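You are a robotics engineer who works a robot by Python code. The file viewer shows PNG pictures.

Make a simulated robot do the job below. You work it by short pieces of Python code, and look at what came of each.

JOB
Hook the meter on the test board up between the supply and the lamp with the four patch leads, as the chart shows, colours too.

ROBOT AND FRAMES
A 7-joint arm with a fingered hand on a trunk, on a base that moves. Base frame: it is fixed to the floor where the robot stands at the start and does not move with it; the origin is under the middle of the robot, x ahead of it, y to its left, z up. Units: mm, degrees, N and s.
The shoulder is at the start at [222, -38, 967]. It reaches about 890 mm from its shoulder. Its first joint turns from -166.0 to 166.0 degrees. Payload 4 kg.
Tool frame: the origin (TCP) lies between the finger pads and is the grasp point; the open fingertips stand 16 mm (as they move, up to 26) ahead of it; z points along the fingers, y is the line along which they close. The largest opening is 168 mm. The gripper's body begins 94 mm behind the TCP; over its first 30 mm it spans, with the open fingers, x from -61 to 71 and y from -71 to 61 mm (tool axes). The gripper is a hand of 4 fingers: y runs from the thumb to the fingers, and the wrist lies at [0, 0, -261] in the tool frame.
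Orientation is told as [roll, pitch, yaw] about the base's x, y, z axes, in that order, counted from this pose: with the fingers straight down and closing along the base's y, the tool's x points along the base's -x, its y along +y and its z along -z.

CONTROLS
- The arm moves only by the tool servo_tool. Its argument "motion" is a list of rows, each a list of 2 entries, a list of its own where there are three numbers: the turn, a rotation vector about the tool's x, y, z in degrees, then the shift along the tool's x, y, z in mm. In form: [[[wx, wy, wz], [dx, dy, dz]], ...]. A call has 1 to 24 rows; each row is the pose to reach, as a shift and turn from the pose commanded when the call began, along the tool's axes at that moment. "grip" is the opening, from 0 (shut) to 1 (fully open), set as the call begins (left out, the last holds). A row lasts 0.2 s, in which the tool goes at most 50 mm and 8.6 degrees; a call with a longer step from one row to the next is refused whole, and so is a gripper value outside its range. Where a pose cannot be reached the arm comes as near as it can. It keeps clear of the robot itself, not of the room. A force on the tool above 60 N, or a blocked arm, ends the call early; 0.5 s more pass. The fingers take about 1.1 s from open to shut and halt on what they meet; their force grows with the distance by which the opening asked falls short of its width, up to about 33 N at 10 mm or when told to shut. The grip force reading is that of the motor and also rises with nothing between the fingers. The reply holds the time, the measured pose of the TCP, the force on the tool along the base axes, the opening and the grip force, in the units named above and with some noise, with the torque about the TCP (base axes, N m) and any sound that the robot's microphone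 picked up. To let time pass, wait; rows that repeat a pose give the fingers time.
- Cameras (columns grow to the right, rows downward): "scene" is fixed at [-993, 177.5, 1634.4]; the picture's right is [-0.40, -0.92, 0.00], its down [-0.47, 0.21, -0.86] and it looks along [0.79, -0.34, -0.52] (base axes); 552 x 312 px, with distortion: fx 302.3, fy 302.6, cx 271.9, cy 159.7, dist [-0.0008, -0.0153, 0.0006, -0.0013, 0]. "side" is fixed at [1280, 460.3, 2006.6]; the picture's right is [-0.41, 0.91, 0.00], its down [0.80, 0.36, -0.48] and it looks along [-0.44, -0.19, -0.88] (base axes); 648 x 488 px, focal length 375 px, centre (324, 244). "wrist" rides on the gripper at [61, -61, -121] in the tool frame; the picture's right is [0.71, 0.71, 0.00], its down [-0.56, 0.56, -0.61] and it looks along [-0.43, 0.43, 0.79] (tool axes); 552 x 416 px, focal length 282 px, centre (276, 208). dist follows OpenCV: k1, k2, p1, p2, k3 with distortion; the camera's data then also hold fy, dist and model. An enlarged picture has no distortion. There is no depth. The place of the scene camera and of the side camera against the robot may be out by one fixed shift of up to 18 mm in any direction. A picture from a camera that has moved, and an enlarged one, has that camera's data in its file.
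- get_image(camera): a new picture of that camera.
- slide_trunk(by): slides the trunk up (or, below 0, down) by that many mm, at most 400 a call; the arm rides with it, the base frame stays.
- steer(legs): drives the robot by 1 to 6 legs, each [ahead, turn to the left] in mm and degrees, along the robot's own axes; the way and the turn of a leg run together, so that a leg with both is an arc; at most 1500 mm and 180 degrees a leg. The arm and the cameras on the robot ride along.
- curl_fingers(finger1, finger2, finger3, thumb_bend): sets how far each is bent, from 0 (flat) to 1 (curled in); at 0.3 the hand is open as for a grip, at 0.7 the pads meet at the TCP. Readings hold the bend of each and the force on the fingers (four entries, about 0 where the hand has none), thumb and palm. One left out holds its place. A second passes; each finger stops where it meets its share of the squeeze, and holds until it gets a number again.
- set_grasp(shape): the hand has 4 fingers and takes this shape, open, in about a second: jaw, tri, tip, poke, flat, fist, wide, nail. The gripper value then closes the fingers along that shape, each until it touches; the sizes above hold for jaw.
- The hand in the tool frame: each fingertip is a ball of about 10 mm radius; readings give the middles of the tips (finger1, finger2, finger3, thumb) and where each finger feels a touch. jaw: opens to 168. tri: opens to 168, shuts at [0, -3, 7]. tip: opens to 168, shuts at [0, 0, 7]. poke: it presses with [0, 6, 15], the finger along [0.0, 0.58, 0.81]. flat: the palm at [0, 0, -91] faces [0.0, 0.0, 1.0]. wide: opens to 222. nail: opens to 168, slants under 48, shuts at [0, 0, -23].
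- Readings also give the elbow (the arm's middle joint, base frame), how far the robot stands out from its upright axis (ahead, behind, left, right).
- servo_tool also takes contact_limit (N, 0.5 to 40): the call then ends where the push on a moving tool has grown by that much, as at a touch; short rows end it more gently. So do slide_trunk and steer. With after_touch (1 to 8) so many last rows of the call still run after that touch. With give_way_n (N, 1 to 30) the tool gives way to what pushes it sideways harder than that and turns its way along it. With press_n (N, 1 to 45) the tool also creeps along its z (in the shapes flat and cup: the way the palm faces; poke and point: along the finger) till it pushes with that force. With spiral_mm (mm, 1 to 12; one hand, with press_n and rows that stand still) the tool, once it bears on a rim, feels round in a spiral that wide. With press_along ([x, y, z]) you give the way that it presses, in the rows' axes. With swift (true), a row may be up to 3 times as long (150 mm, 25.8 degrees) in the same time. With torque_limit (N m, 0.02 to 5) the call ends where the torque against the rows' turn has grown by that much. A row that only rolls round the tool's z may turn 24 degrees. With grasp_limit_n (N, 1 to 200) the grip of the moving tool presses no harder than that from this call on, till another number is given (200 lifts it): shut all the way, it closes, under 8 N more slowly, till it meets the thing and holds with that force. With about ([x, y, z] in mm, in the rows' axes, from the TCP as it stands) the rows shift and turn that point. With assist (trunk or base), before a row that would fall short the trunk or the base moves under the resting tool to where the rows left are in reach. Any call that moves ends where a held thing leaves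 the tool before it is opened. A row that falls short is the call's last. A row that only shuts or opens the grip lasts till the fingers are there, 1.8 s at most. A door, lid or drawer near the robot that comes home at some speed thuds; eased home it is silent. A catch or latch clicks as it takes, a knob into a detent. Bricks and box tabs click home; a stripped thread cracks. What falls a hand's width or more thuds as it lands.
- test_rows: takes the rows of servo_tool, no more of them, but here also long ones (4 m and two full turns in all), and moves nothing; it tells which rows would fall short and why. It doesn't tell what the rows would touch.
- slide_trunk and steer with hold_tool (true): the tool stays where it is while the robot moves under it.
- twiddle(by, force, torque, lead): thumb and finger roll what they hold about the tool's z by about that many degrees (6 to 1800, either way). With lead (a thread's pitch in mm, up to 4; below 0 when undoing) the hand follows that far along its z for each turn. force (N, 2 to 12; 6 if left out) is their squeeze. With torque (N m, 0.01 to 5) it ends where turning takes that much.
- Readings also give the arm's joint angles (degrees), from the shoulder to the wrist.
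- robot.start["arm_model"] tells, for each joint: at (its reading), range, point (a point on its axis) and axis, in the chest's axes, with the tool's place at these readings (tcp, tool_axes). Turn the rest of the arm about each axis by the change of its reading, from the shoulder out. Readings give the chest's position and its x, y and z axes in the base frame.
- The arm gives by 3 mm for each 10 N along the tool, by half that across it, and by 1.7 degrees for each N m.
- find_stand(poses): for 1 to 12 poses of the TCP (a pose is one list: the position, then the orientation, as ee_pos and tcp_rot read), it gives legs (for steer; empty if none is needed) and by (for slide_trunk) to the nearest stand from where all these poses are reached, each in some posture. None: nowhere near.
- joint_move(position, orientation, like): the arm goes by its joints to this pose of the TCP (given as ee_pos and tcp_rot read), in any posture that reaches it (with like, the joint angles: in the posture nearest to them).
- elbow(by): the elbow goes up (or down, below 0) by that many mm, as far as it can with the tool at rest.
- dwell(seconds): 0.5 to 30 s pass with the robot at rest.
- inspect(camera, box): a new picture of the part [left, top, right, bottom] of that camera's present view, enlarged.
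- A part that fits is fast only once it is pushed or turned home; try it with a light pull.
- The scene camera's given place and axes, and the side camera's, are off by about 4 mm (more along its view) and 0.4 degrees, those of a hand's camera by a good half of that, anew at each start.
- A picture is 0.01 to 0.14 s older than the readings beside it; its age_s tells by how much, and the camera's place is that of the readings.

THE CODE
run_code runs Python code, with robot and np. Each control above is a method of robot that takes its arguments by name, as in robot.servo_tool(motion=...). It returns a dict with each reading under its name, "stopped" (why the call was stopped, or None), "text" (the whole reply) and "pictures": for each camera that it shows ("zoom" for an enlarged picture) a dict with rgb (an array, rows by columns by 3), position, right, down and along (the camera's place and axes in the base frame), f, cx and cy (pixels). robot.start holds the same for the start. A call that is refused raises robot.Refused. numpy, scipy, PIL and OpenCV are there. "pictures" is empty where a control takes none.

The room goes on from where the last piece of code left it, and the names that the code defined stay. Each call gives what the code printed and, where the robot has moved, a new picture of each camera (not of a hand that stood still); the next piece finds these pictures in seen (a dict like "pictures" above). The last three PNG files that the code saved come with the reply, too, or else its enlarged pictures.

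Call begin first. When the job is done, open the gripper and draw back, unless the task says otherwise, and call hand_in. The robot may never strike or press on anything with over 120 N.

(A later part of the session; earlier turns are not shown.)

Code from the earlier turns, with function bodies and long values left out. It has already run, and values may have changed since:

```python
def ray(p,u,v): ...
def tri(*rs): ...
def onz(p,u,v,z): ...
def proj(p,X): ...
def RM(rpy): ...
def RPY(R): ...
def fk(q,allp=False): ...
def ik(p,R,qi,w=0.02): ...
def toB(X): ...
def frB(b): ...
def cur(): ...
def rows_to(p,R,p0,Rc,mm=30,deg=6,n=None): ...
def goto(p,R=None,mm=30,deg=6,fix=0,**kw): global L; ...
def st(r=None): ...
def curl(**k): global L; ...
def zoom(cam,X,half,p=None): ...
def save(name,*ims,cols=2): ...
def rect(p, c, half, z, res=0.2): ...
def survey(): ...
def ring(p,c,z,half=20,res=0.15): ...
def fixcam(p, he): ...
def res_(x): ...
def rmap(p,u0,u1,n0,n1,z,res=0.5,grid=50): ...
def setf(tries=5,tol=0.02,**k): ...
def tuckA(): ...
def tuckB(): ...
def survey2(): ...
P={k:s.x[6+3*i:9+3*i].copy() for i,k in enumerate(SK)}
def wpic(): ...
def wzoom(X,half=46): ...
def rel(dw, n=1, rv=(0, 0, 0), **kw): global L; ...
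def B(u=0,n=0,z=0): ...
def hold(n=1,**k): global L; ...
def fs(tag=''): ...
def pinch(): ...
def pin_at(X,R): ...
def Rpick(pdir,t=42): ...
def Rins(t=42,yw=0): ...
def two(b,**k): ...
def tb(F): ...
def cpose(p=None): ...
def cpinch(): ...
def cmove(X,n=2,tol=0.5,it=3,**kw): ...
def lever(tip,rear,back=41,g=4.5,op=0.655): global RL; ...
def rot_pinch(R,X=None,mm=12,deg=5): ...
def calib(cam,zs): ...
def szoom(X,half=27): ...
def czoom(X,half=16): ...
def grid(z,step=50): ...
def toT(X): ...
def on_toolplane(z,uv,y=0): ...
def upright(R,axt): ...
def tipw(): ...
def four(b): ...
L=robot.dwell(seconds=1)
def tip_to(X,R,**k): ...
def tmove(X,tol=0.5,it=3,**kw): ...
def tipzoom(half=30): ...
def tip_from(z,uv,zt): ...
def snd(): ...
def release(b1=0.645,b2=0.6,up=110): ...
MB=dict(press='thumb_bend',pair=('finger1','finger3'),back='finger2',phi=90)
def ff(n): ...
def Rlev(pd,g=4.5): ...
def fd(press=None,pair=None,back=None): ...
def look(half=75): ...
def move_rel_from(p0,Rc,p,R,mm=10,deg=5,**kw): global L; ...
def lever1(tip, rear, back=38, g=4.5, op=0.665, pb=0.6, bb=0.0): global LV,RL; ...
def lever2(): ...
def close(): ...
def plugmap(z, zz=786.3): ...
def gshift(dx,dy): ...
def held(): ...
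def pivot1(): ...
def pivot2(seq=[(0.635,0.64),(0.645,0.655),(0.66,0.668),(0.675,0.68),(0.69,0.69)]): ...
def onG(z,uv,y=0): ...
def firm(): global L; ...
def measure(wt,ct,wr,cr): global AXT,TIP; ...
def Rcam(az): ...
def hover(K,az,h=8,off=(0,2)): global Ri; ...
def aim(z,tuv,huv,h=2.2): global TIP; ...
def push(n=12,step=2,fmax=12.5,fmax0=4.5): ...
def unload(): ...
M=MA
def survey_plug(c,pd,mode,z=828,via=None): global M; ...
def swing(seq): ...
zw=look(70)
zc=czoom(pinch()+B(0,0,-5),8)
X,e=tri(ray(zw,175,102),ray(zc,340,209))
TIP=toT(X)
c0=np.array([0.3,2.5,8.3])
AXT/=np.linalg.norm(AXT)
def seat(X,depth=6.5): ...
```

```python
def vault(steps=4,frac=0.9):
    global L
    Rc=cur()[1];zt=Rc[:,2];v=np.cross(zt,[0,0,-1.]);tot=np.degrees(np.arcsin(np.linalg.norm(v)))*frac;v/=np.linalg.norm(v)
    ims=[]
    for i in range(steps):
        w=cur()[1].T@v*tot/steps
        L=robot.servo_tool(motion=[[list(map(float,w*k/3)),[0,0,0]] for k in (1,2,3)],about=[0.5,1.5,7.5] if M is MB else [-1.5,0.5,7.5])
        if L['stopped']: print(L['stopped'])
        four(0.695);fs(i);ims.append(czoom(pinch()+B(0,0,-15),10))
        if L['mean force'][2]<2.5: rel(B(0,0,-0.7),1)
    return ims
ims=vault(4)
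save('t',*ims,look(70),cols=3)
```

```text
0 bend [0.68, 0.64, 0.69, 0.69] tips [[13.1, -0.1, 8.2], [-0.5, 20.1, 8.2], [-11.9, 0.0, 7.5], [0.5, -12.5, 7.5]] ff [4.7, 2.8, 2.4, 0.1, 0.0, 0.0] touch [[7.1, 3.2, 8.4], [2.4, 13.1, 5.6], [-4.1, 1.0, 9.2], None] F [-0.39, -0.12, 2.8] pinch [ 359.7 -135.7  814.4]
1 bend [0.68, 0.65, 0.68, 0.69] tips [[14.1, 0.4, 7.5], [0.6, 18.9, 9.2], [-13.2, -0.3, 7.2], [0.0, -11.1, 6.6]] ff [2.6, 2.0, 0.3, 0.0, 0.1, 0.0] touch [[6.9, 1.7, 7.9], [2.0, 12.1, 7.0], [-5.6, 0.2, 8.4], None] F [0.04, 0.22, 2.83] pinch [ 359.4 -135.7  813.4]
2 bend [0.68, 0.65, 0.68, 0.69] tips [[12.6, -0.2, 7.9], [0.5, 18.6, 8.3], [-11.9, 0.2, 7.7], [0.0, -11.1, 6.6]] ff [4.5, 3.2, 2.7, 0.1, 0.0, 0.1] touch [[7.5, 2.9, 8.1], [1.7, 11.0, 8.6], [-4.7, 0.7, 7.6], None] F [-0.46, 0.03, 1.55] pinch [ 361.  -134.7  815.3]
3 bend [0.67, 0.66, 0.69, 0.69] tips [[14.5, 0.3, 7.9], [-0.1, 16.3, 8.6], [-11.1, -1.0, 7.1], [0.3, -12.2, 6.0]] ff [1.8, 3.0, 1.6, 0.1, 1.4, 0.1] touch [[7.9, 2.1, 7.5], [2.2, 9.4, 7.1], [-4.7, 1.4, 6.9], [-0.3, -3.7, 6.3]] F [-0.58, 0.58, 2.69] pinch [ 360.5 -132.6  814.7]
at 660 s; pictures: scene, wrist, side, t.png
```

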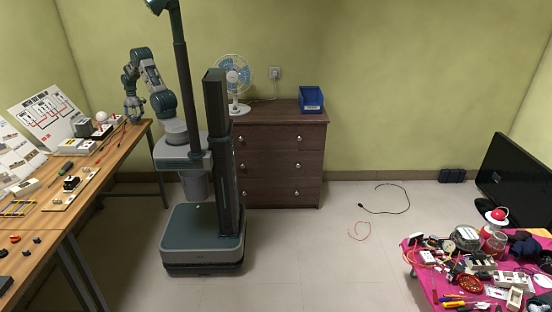

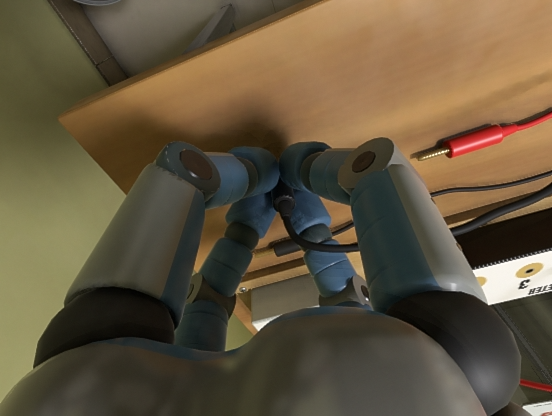

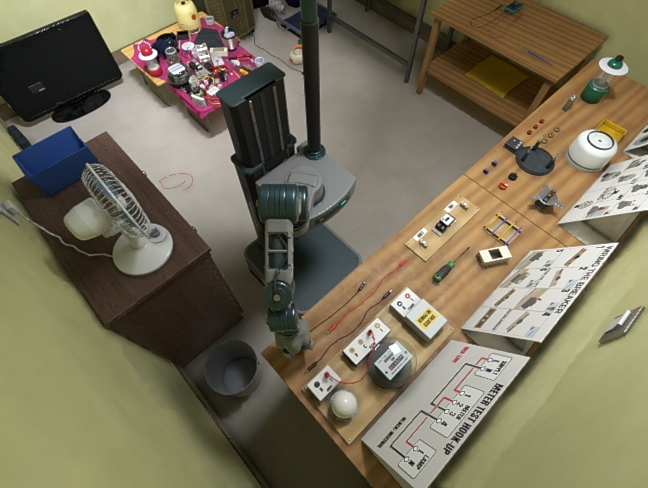

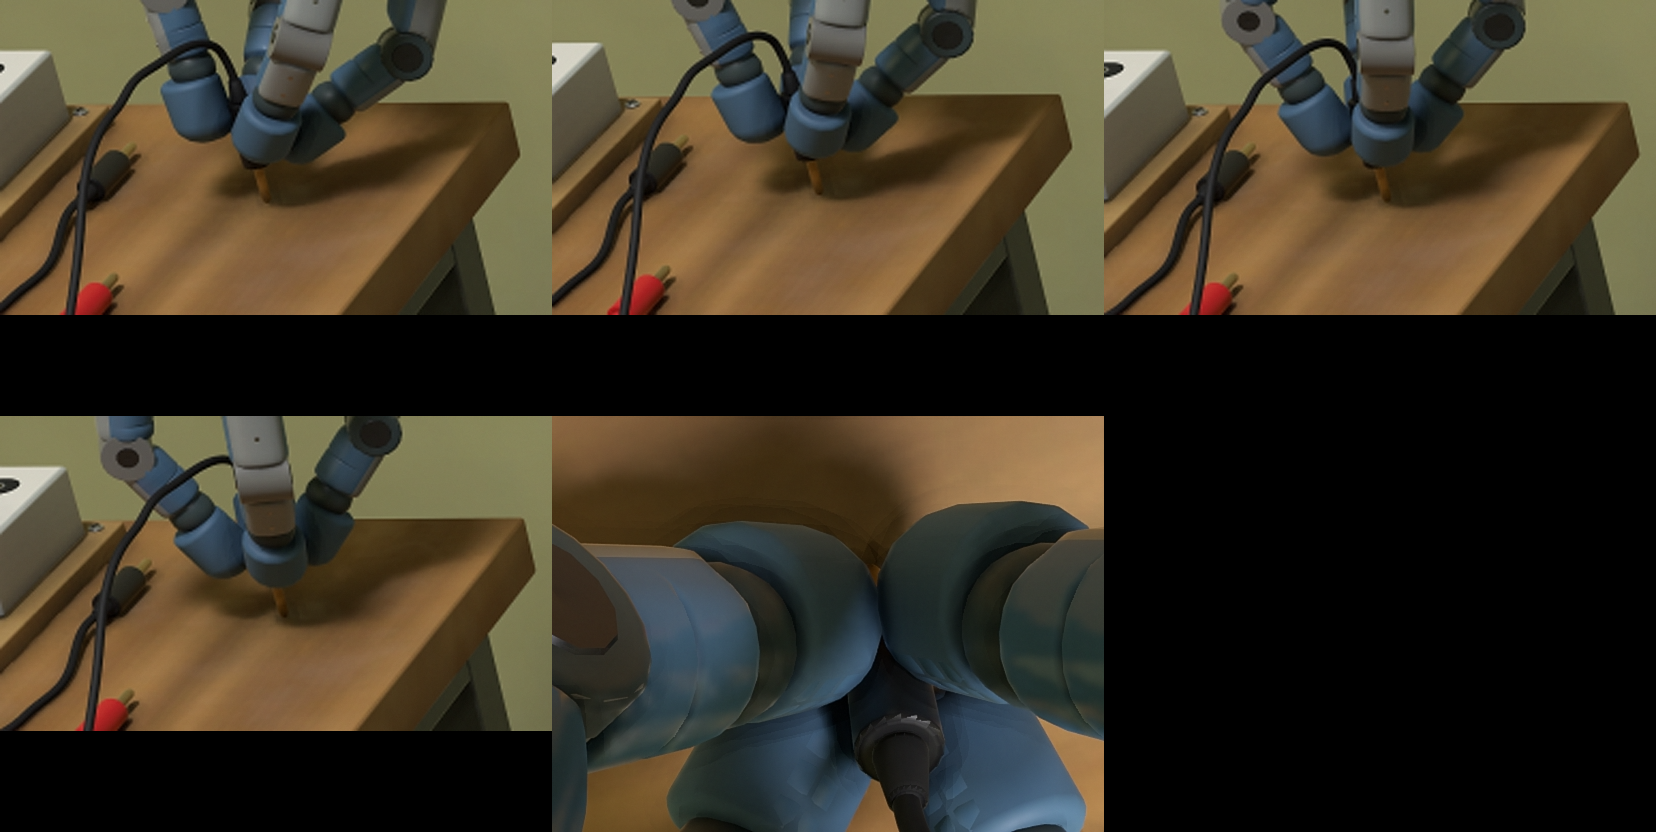

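```python
rel(B(0,0,1.0),1)
firm()
rel(B(0,0,20),4)
rot_pinch(Rcam(275),frB([300,-110,875]),mm=15);fs();st()
zw=wzoom(pinch()+B(0,0,-5),60);zc=czoom(pinch()+B(0,0,-5),9)
save('t',zw,zc,czoom(frB([220,-70,840]),30),szoom(frB([200,-80,820]),80))
```

```text
bend [0.66, 0.65, 0.69, 0.7] tips [[15.9, 0.4, 9.4], [-0.6, 16.9, 9.7], [-9.7, -0.9, 7.4], [0.4, -9.2, 6.8]] ff [2.9, 5.4, 5.5, 0.1, 6.5, 0.1] touch [[9.2, 3.5, 8.4], [2.0, 9.9, 8.6], [-4.0, 0.9, 10.0], [0.6, -2.5, 7.9]] F [-0.1, -0.04, 2.85] pinch [ 360.4 -133.9  815.7]
 bend [0.66, 0.65, 0.69, 0.7] tips [[15.9, 0.4, 9.4], [-0.6, 16.9, 9.7], [-9.7, -0.9, 7.4], [0.4, -9.2, 6.8]] ff [3.0, 5.4, 5.5, 0.0, 6.5, 0.1] touch [[8.8, 2.4, 9.4], [1.8, 10.0, 8.5], [-3.1, 1.3, 8.1], [1.2, -2.4, 7.5]] F [-0.17, 0.41, 2.9] pinch [ 360.3 -133.9  815.7]
 bend [0.66, 0.65, 0.69, 0.7] tips [[15.7, -0.2, 10.0], [-0.6, 16.9, 9.7], [-9.7, -0.9, 7.4], [0.4, -9.2, 6.8]] ff [3.0, 5.4, 4.9, 0.0, 6.5, 0.0] touch [[9.7, 2.7, 9.4], [2.1, 10.4, 9.6], [-3.2, 0.7, 9.0], [0.7, -3.0, 7.3]] F [0.3, -0.7, 1.2] pinch [ 299.6 -109.8  875.8]
B [ 299.7 -109.8  882.8] rot [0.1, 0.2, 26.8] F [0.3, -0.7, 1.2] q [52.7, -21.1, 17.3, 106.6, -0.3, 56.3, -80.6]
at 666 s; pictures: scene, wrist, side, t.png
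```

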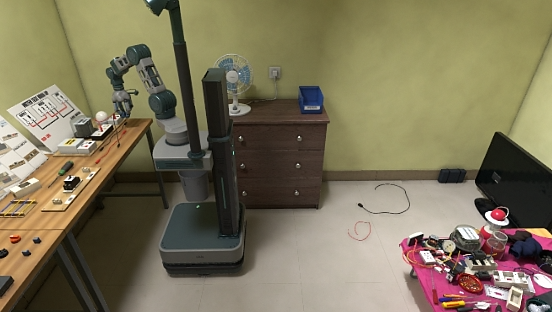

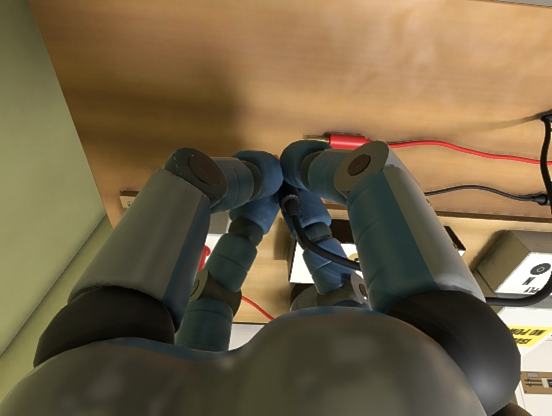

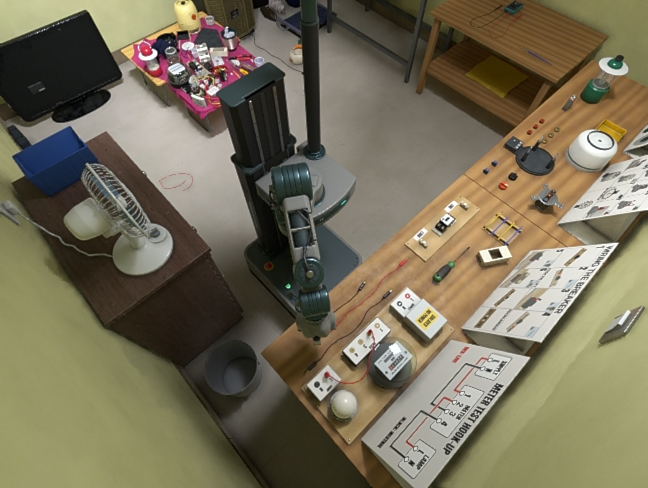

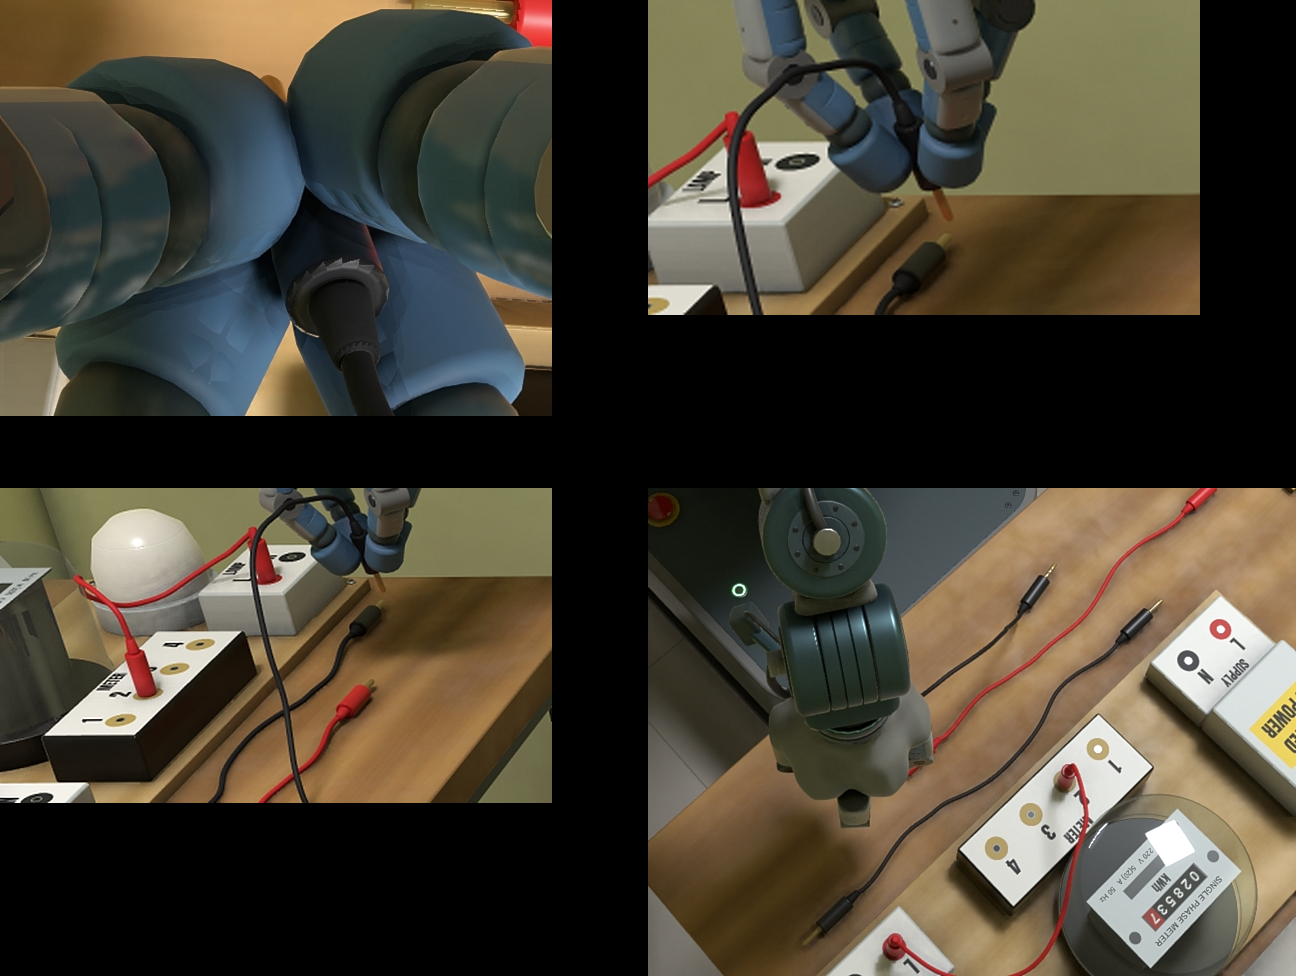

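```python
measure((270,83),(300,220),(358,354),(249,93))
K='M3';z0=hover(K,280)
```

```text
tip [-0.3 -0.9 42.9] [0.1, 0.1] rear [  5.2   7.  -17.2] [1.1, 1.1] len 60.831940327036264
[ -9.  -12.9  98.8]
 bend [0.66, 0.65, 0.69, 0.7] tips [[15.7, -0.2, 10.0], [-0.6, 16.9, 9.7], [-9.7, -0.9, 7.4], [0.4, -9.2, 6.8]] ff [3.0, 5.3, 4.8, 0.1, 6.3, 0.0] touch [[8.9, 3.0, 9.9], [1.4, 9.8, 9.0], [-4.0, 0.1, 8.9], [1.1, -3.3, 8.0]] F [0.6, -0.5, -0.2] pinch [218.   2. 869.]
B [219.1   2.  875.9] rot [7.7, 5.2, 32.7] F [0.6, -0.5, -0.2] q [41.4, -14.4, 33.1, 85.1, -19.6, 64.6, -64.3]
[273.4 206.2] [256.9 128.6]
at 672 s; pictures: scene, wrist, side, t.png
```

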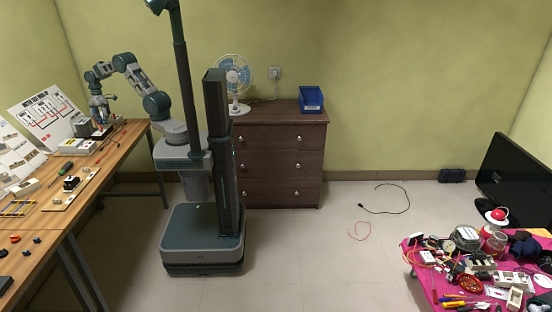

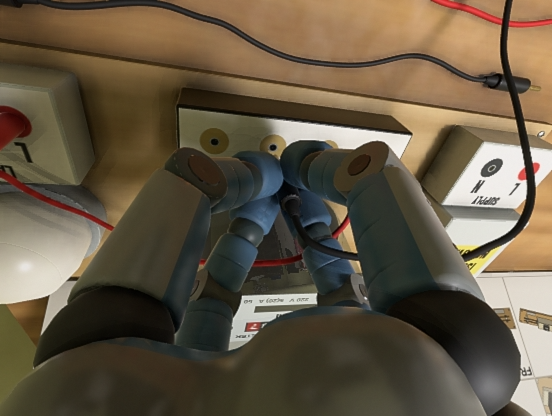

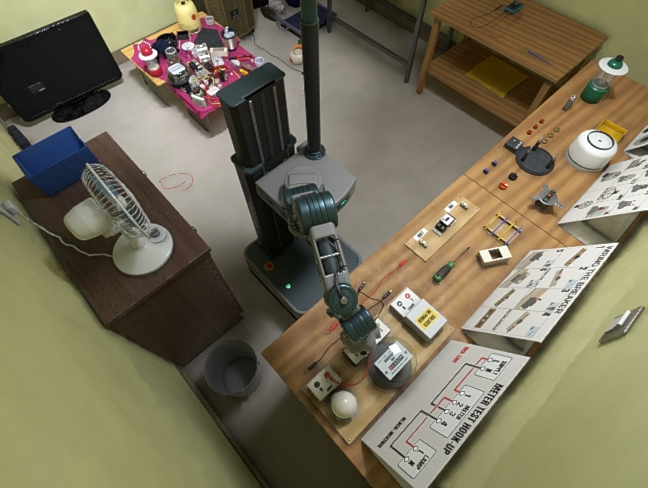

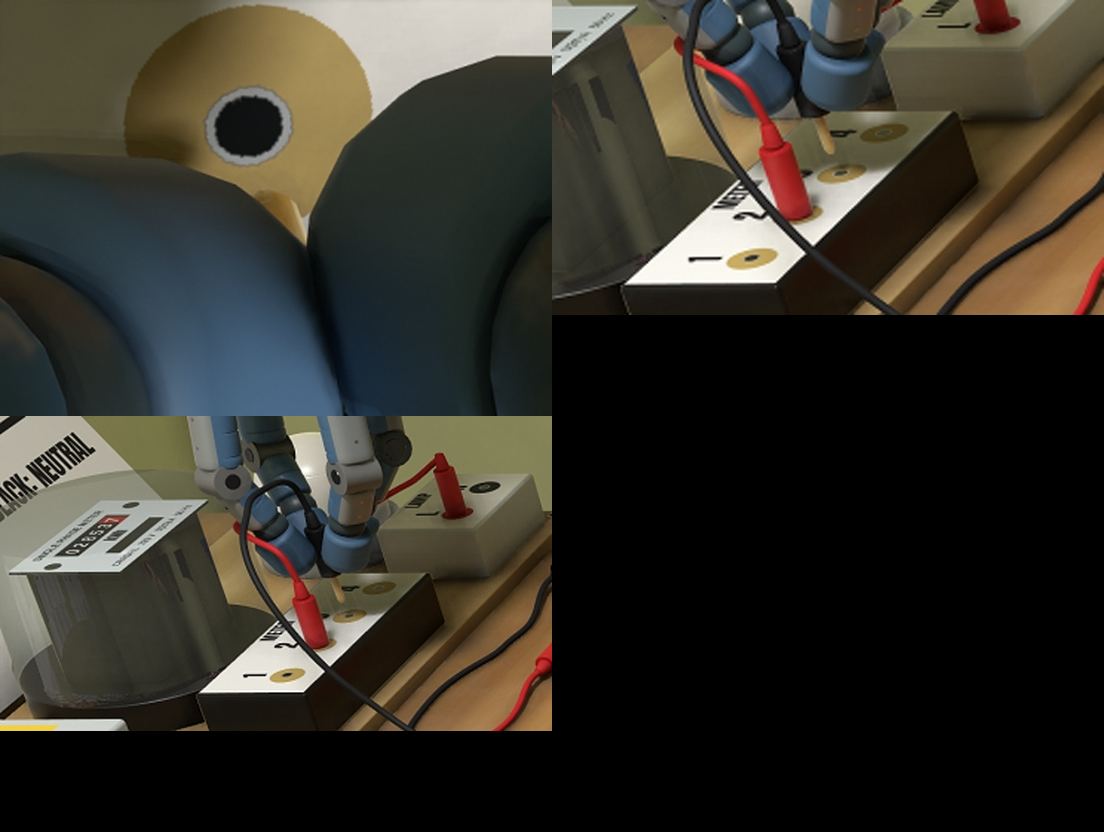

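```python
z0=aim(z0,(270,203),(249,126));fs()
```

```text
move [ 0.7 -1.9 -5.5]
h 1.9515146115098787 tip [279.  207.7] foot [274.8 194.5]
 bend [0.66, 0.65, 0.69, 0.7] tips [[15.7, -0.2, 10.0], [-0.6, 16.9, 9.7], [-9.7, -0.9, 7.4], [0.4, -9.2, 6.8]] ff [2.9, 5.3, 4.8, 0.0, 6.3, 0.0] touch [[9.0, 2.9, 10.3], [1.2, 10.2, 9.4], [-2.7, 0.5, 8.7], [0.7, -2.4, 8.4]] F [-0.2, -0.4, -0.6] pinch [218.1   0.4 862.8]
at 672 s; pictures: scene, wrist, side, t.png
```

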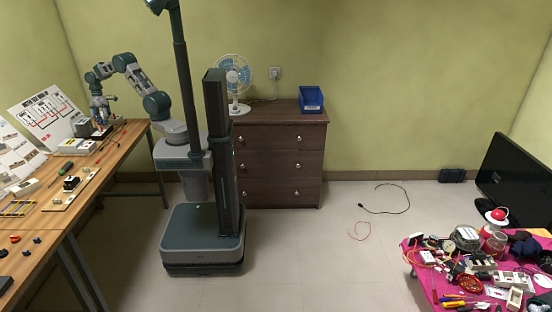

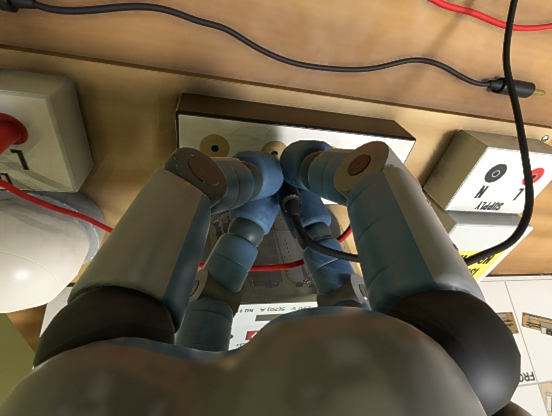

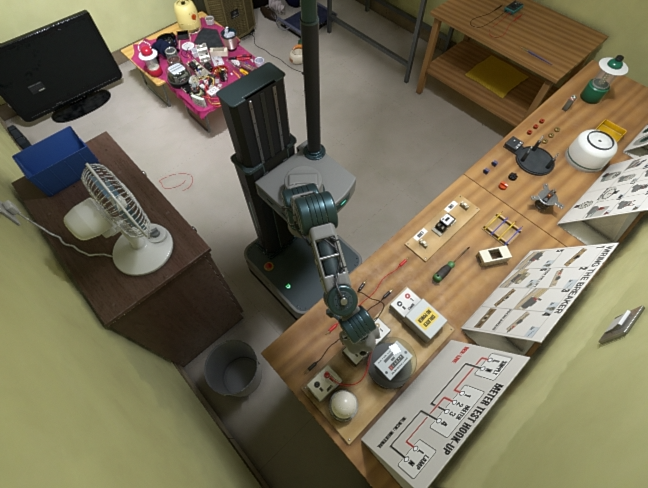

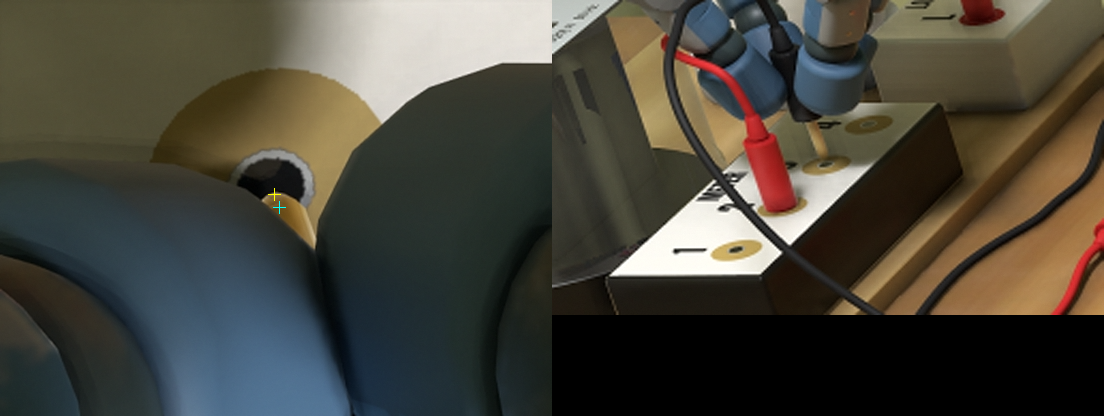

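```python
z0=aim(z0,(286,212),(272,186));ok=push(15);print(ok);fs();save('t',czoom(P[K]+B(0,0,15),10),tipzoom())
```

```text
move [ 0.9 -0.9  0.2]
h 1.9044656571592213 tip [277.  207.6] foot [272.8 194.4]
0.2 [215.4  -2.2 824.6] [ 0.2 -0.1 -0.1] [2.9, 5.4, 4.8, 0.1, 6.3, 0.0] []
1.3 [213.2  -2.1 823.4] [ 0.3 -0.4  0.1] [2.8, 5.5, 4.8, 0.0, 6.4, 0.0] []
2.8 [212.9  -1.6 821.9] [0.  0.  0.1] [2.7, 5.6, 4.8, 0.1, 6.1, 0.0] []
5.3 [213.1  -1.6 819.5] [ 0.3 -0.1  0.2] [2.9, 5.5, 4.7, 0.0, 6.1, 0.1] []
7.1 [213.3  -1.6 817.6] [-0.6  0.9  2.6] [2.9, 5.7, 5.0, 0.0, 6.2, 0.0] []
7.1 [213.8  -0.6 817.6] [-0.5  0.5  4.5] [3.1, 6.0, 5.0, 0.0, 6.3, 0.0] []
10.7 [214.2  -2.  814. ] [-0.5  0.9  2.8] [3.0, 6.0, 5.0, 0.0, 6.3, 0.0] []
12.7 [215.1  -1.5 812.1] [-0.5  0.1  2.9] [3.1, 6.0, 5.1, 0.1, 6.2, 0.0] []
14.1 [214.2  -2.4 810.6] [-0.5  0.7  4.4] [3.1, 6.1, 5.1, 0.0, 6.4, 0.0] []
16.3 [214.7  -1.6 808.4] [-0.4  0.2  7.3] [3.6, 6.4, 5.5, 0.1, 6.9, 0.1] []
16.3 [214.7   0.  808.4] [-0.3 -0.1  9.3] [4.1, 6.5, 5.4, 0.0, 7.1, 0.0] []
18.7 [213.5  -0.8 806.1] [-1.7  0.3  6.7] [4.3, 6.1, 1.6, 0.0, 1.0, 0.0] []
20.3 [214.2  -2.  804.4] [-0.8  1.2  7.1] [4.8, 6.0, 4.1, 0.1, 3.5, 0.0] []
21.5 [213.6  -1.6 803.2] [-0.2  0.6  9.4] [4.7, 6.1, 4.6, 0.1, 4.0, 0.0] []
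23.4 [214.4  -0.9 801.3] [-0.6  1.  10.1] [5.0, 6.2, 4.9, 0.0, 4.1, 0.0] []
False
 bend [0.66, 0.66, 0.7, 0.69] tips [[16.4, 0.4, 9.5], [-0.6, 16.9, 9.7], [-9.1, 0.0, 7.1], [-0.2, -9.1, 4.8]] ff [5.0, 6.2, 4.9, 0.0, 4.1, 0.0] touch [[10.0, 2.2, 8.9], [2.3, 10.6, 9.3], [-3.6, -0.5, 7.5], [-0.8, -2.0, 5.9]] F [-0.14, 1.11, 10.06] pinch [219.7  -0.4 836.5]
at 692 s; pictures: scene, wrist, side, t.png
```

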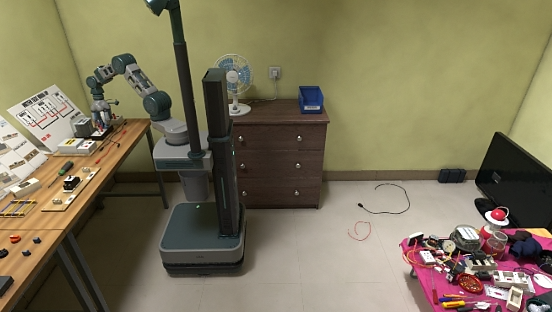

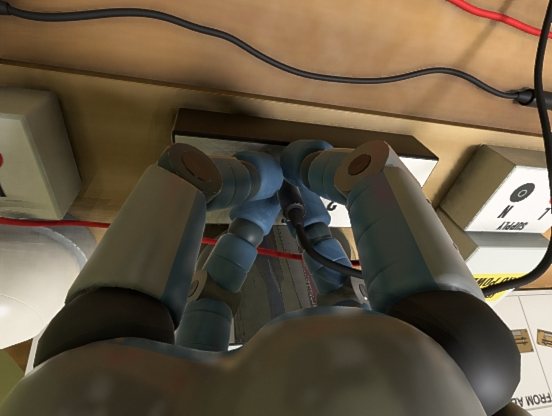

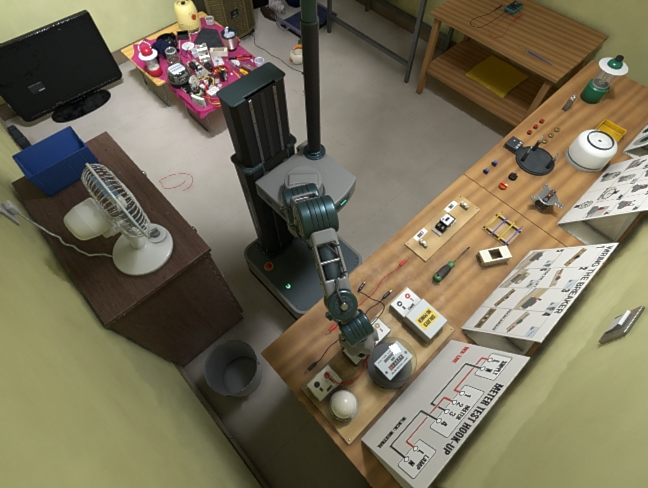

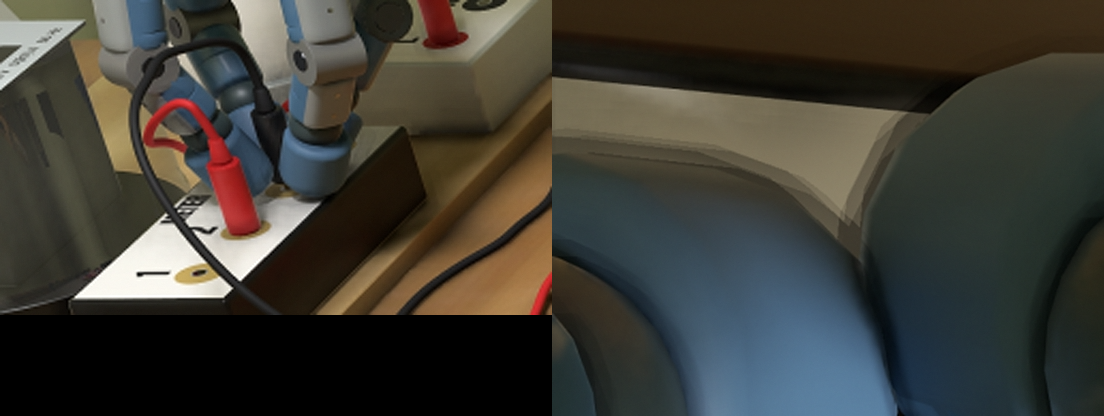

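```python
rel(B(0,0,3.5),3);hold(2);fs('eased')
four(0.65);four(0.65);fs('open')
print(toB(pinch()),toB(cpinch()),cur()[1][:,2])
rot_pinch(Rcam(280),P[K]+B(0.3,0,22));fs('centred');st()
save('t',czoom(P[K]+B(0,0,15),10),wzoom(P[K]+B(0,0,20),60))
```

```text
eased bend [0.66, 0.66, 0.69, 0.7] tips [[16.4, 0.4, 9.5], [-0.6, 16.9, 9.7], [-10.5, -0.1, 6.7], [0.2, -9.8, 7.1]] ff [3.6, 6.4, 0.0, 0.0, 2.7, 0.0] touch [[8.4, 3.2, 9.6], [1.9, 8.8, 9.3], None, [-0.4, -4.6, 10.7]] F [-0.2, 1.82, 3.27] pinch [219.6  -0.9 837.1]
open bend [0.66, 0.64, 0.65, 0.68] tips [[17.1, 1.0, 10.0], [-0.3, 20.6, 6.5], [-20.3, -0.2, 6.5], [0.8, -16.8, 9.2]] ff [0.0, 1.4, 0.1, 0.0, 9.4, 0.0] touch [None, [3.0, 12.7, 6.0], None, [-5.8, -17.8, 20.6]] F [0.03, -0.43, 5.76] pinch [221.9  -2.6 840.3]
[221.9  -2.6 840.3] [220.8  -3.  838.9] [-0.1  0.1 -1. ]
STOP stopped in row 2: the held thing left the tool; the commanded pose is now the measured one
centred bend [0.64, 0.65, 0.65, 0.65] tips [[20.4, -0.2, 9.6], [0.2, 20.1, 6.7], [-20.3, -0.2, 6.5], [0.9, -21.9, 7.6]] ff [0.1, 0.1, 0.0, 0.0, 0.0, 0.1] touch None F [0.4, -0.1, -0.3] pinch [214.7  -1.2 839.2]
B [215.1  -1.2 846.2] rot [3.2, 2.1, 32.4] F [0.4, -0.1, -0.3] q [41.1, -19.2, 32.2, 91.9, -6.7, 57.2, -71.1]
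at 698 s; pictures: scene, wrist, side, t.png
```

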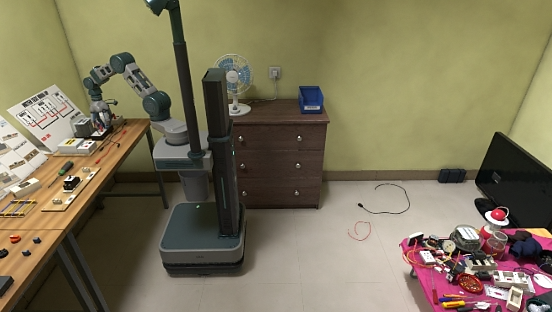

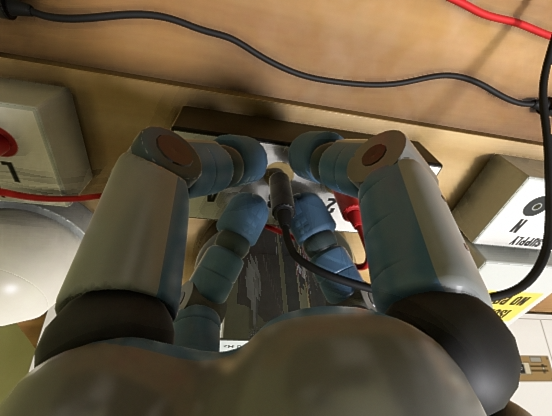

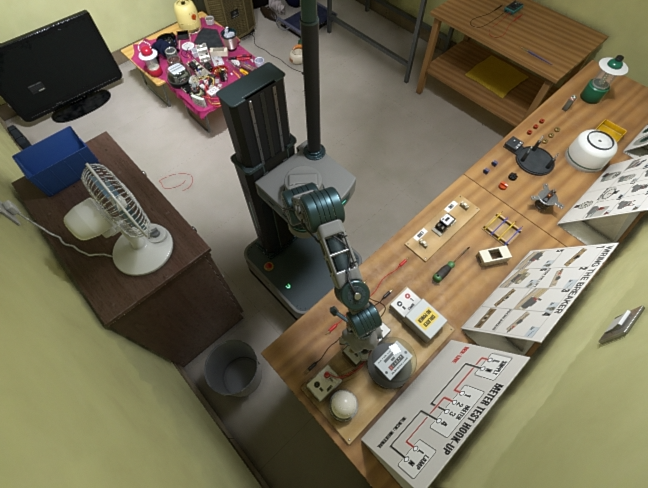

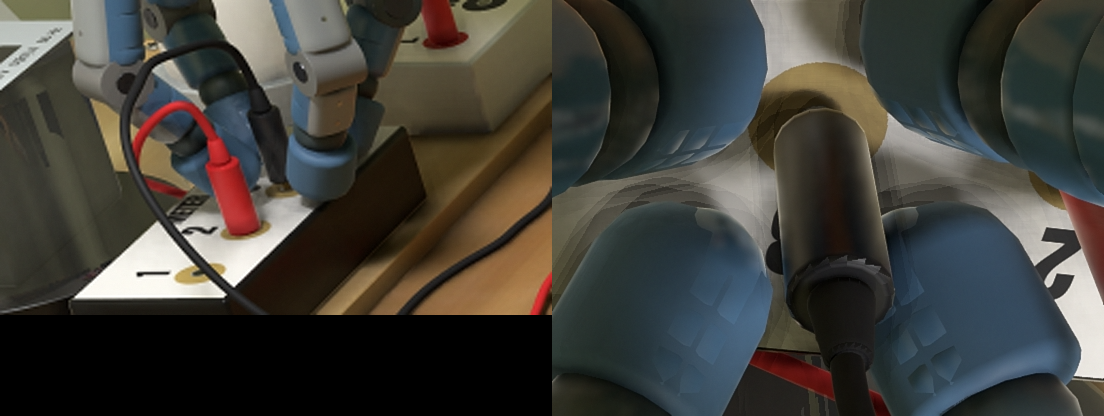

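```python
rot_pinch(Rcam(280),P[K]+B(0,0,24));fs('centred');st()
hold(1,grasp_limit_n=24);four(0.68);fs();save('t',czoom(P[K]+B(0,0,15),10),wzoom(P[K]+B(0,0,20),60))
```

```text
centred bend [0.65, 0.65, 0.65, 0.65] tips [[19.2, 0.5, 5.7], [0.2, 20.1, 6.7], [-20.3, -0.2, 6.5], [-0.1, -20.2, 6.4]] ff [0.0, 0.0, 0.0, 0.0, 0.0, 0.0] touch None F [-0.3, 0.2, -0.8] pinch [214.7  -2.2 848.2]
B [214.7  -2.3 855.2] rot [0.2, -0.1, 32.1] F [-0.3, 0.2, -0.8] q [40.2, -21.4, 29.6, 93.9, -0.3, 56.5, -73.1]
 bend [0.68, 0.67, 0.68, 0.68] tips [[14.3, 0.4, 8.0], [0.1, 13.9, 6.8], [-14.4, 0.3, 7.2], [-0.6, -13.6, 6.2]] ff [3.6, 3.1, 4.0, 0.1, 2.0, 0.0] touch [[5.7, 0.0, 6.8], [0.1, 7.6, 6.8], [-7.1, 0.8, 6.7], [-0.8, -6.4, 5.5]] F [-0.22, 0.56, 1.0] pinch [214.4  -2.1 848.6]
at 700 s; pictures: scene, wrist, side, t.png
```

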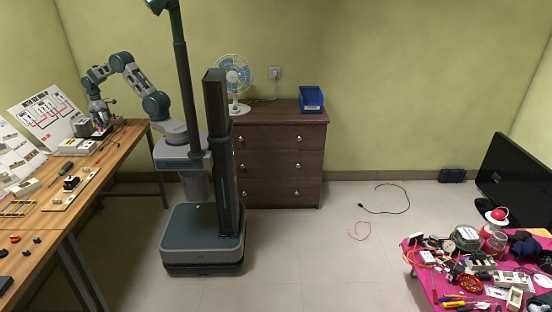

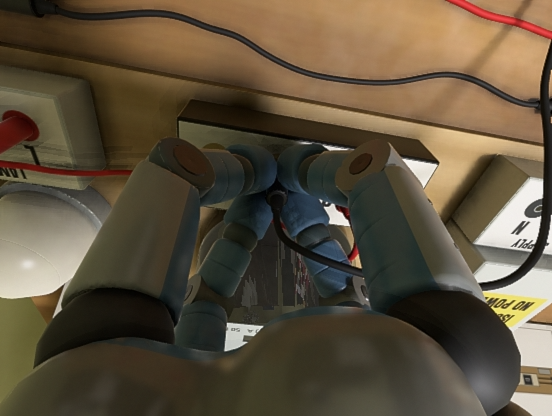

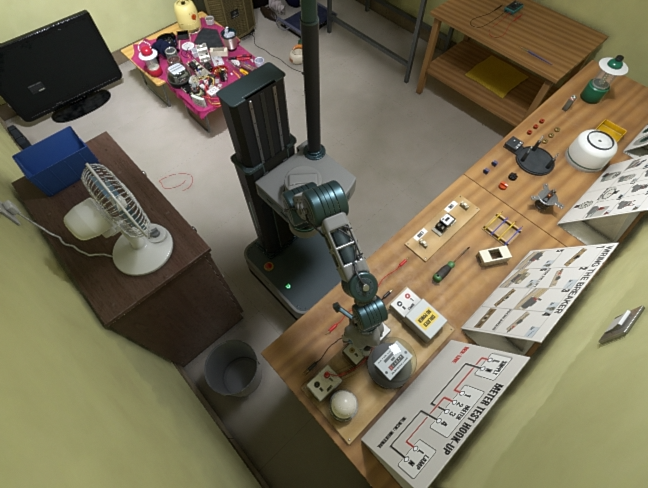

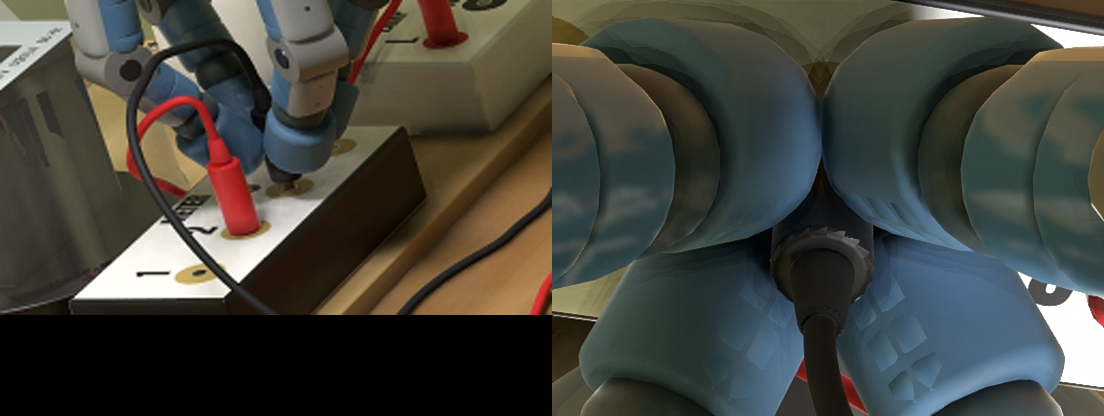

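```python
firm()
TIP=toT(P[K]+B(0,0,-13))
ok=push(9,step=1.5);print(ok);fs();save('t',czoom(P[K]+B(0,0,15),10))
```

```text
bend [0.68, 0.66, 0.68, 0.68] tips [[13.7, 0.0, 8.4], [0.1, 15.4, 9.7], [-13.2, -0.4, 8.3], [-0.2, -12.4, 5.7]] ff [3.9, 8.1, 5.9, 0.0, 3.9, 0.0] touch [[6.0, 0.7, 8.2], [-0.5, 7.6, 9.9], [-6.0, 2.2, 8.0], [-1.0, -4.4, 5.8]] F [-0.03, 0.27, 3.63] pinch [214.7  -1.3 850.9]
 bend [0.68, 0.66, 0.68, 0.7] tips [[13.2, -0.3, 8.3], [0.0, 15.8, 9.9], [-13.5, 0.4, 8.9], [-0.1, -10.7, 6.9]] ff [7.3, 8.0, 8.2, 0.0, 8.0, 0.0] touch [[6.0, 1.5, 8.3], [-0.2, 8.8, 10.0], [-5.9, 2.4, 9.5], [-0.8, -3.8, 7.0]] F [0.25, 0.21, 3.64] pinch [214.6  -2.3 849.7]
14.0 [213.8   0.  810.7] [-0.2 -0.3  6.3] [6.7, 9.1, 6.9, 0.0, 9.7, 0.0] []
14.2 [213.9   0.1 810.5] [-0.1  0.1  9. ] [7.0, 9.3, 7.1, 0.1, 10.1, 0.0] []
14.7 [213.9  -1.2 810. ] [ 0.7 -0.4 10.9] [7.3, 9.0, 7.6, 0.0, 10.4, 0.0] []
14.3 [212.1   0.1 810.5] [-0.1 -0.5 12.5] [7.7, 9.3, 7.7, 0.0, 10.6, 0.0] []
False
 bend [0.68, 0.66, 0.68, 0.7] tips [[13.2, -0.3, 8.3], [0.0, 15.8, 9.9], [-12.8, -0.7, 8.5], [-0.3, -10.2, 7.6]] ff [7.7, 9.3, 7.7, 0.0, 10.6, 0.0] touch [[5.7, 1.2, 8.3], [0.8, 9.2, 10.7], [-5.9, 2.3, 8.7], [-0.1, -4.3, 7.4]] F [-0.24, -0.41, 12.53] pinch [216.1  -1.6 848.2]
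at 708 s; pictures: scene, wrist, side, t.png
```

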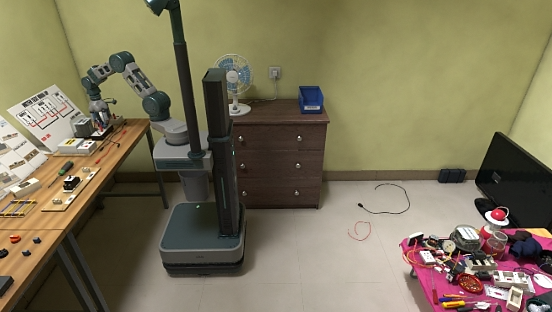

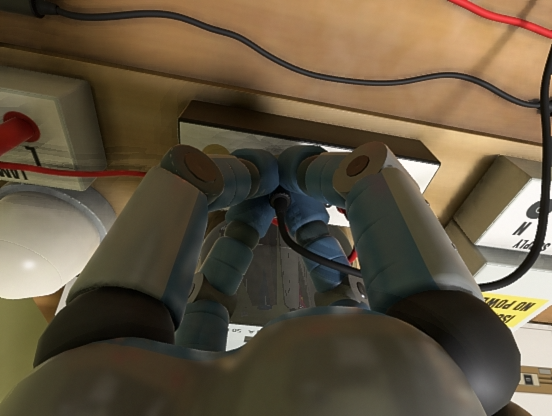

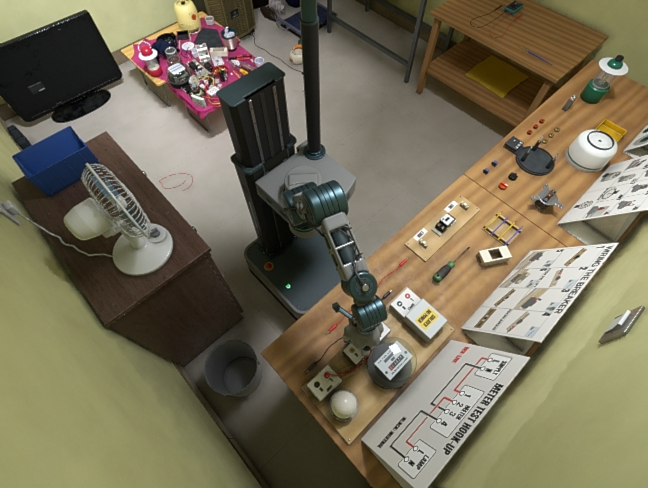

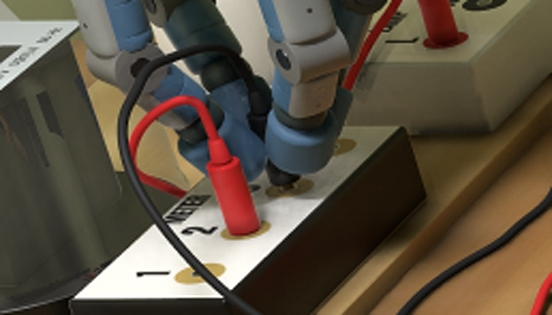

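```python
for i in range(7):
    rel(B(0,0,-1.0),1);s=snd();hold(2);s+=snd();F=tb(np.array(L['mean force']))
    print(toB(tipw()),F,L['finger forces'],s)
    if s or F[2]>18: break
fs();save('t',czoom(P[K]+B(0,0,15),10))
```

```text
[213.5  -0.9 808.4] [ 0.7 -0.3  8.2] [8.9, 8.6, 8.9, 0.1, 8.5, 0.1] ['heard: snap']
 bend [0.68, 0.66, 0.68, 0.7] tips [[12.5, 0.3, 8.4], [0.0, 15.8, 9.9], [-12.8, -0.8, 8.0], [-0.1, -11.2, 6.7]] ff [8.9, 8.6, 8.9, 0.1, 8.5, 0.1] touch [[6.5, 2.1, 7.8], [0.2, 9.4, 10.4], [-6.1, 1.3, 8.6], [-1.4, -4.3, 7.3]] F [0.5, -0.59, 8.24] pinch [215.3  -1.4 845.7]
at 709 s; pictures: scene, wrist, side, t.png
```

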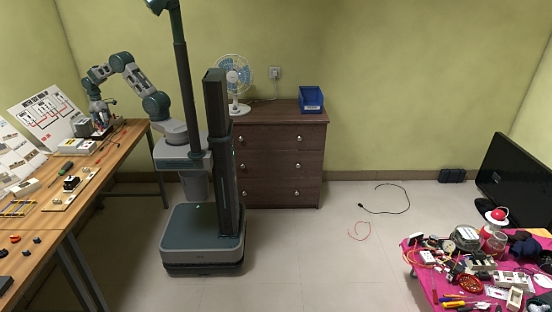

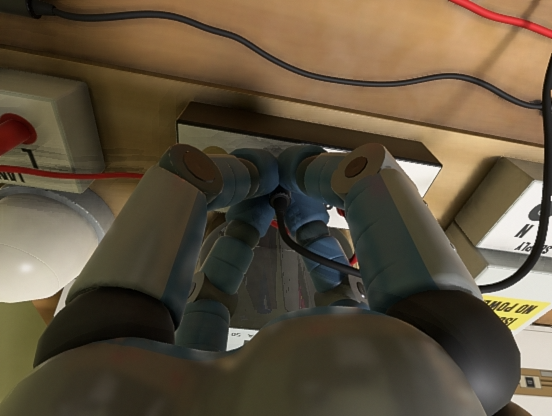

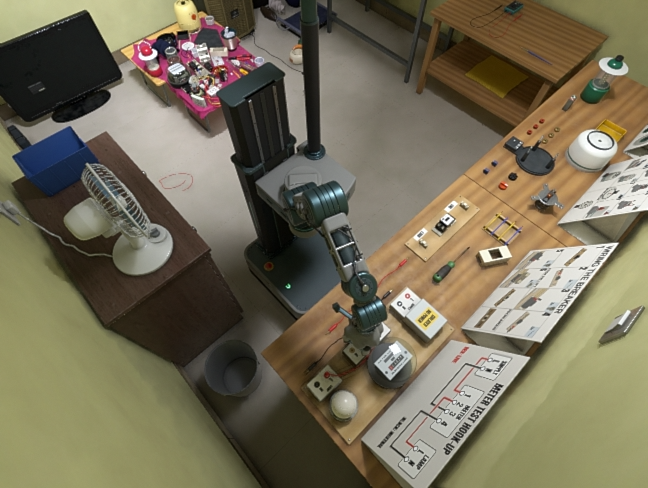

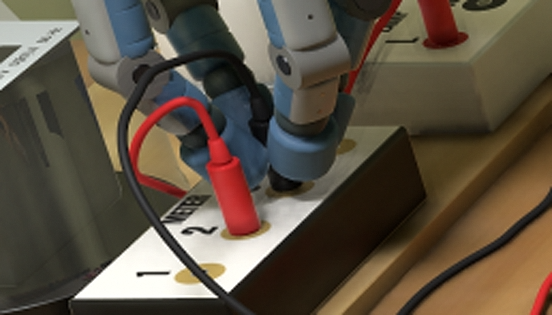

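```python
for i in range(5):
    rel(B(0,0,-1.0),1);s=snd();hold(2);s+=snd();F=tb(np.array(L['mean force']))
    print(toB(tipw()),F,L['finger forces'],s)
    if F[2]>12: break
unload();release();save('t',czoom(P[K]+B(0,0,15),10),wzoom(P[K]+B(0,0,20),60))
```

```text
[213.   -2.2 806.3] [ 1.2 -0.7  8.5] [8.8, 9.1, 8.9, 0.1, 9.4, 0.0] []
[213.1  -2.2 806.2] [ 0.6 -0.4  9.7] [8.9, 9.2, 8.9, 0.1, 9.6, 0.0] []
[213.3  -2.2 805.9] [-0.4 -0.8 11.6] [9.3, 9.3, 8.9, 0.1, 9.8, 0.0] []
[212.3  -1.5 805.4] [ 0.8 -1.  13.7] [9.7, 9.2, 9.3, 0.1, 10.3, 0.0] []
[213.4  -0.7 804.6] [ 0.8 -0.1  1.3] []
[213.2  -0.6 804.9] [ 1.6 -2.1 -1.7] []
open bend [0.64, 0.64, 0.64, 0.64] tips [[22.1, 0.1, 7.8], [0.0, 22.0, 7.3], [-22.0, 0.7, 7.6], [-0.5, -22.6, 7.4]] ff [0.0, 0.0, 0.1, 0.0, 0.0, 0.0] touch None F [0.17, -0.08, -0.33] pinch [216.   -1.7 844. ]
 bend [0.64, 0.64, 0.64, 0.64] tips [[22.1, 0.1, 7.8], [0.0, 22.0, 7.3], [-22.0, 0.7, 7.6], [-0.5, -22.6, 7.4]] ff [0.0, 0.0, 0.0, 0.0, 0.0, 0.0] touch None F [-0.1, 0.0, -0.6] pinch [214.1  -1.5 866.2]
 bend [0.6, 0.6, 0.6, 0.6] tips [[29.9, 0.7, 7.0], [0.7, 30.8, 6.5], [-30.0, -0.5, 7.6], [-0.1, -30.5, 6.7]] ff [0.1, 0.0, 0.0, 0.1, 0.1, 0.1] touch None F [-0.4, 1.0, 0.5] pinch [214.4  -2.9 956.1]
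at 724 s; pictures: scene, wrist, side, t.png
```

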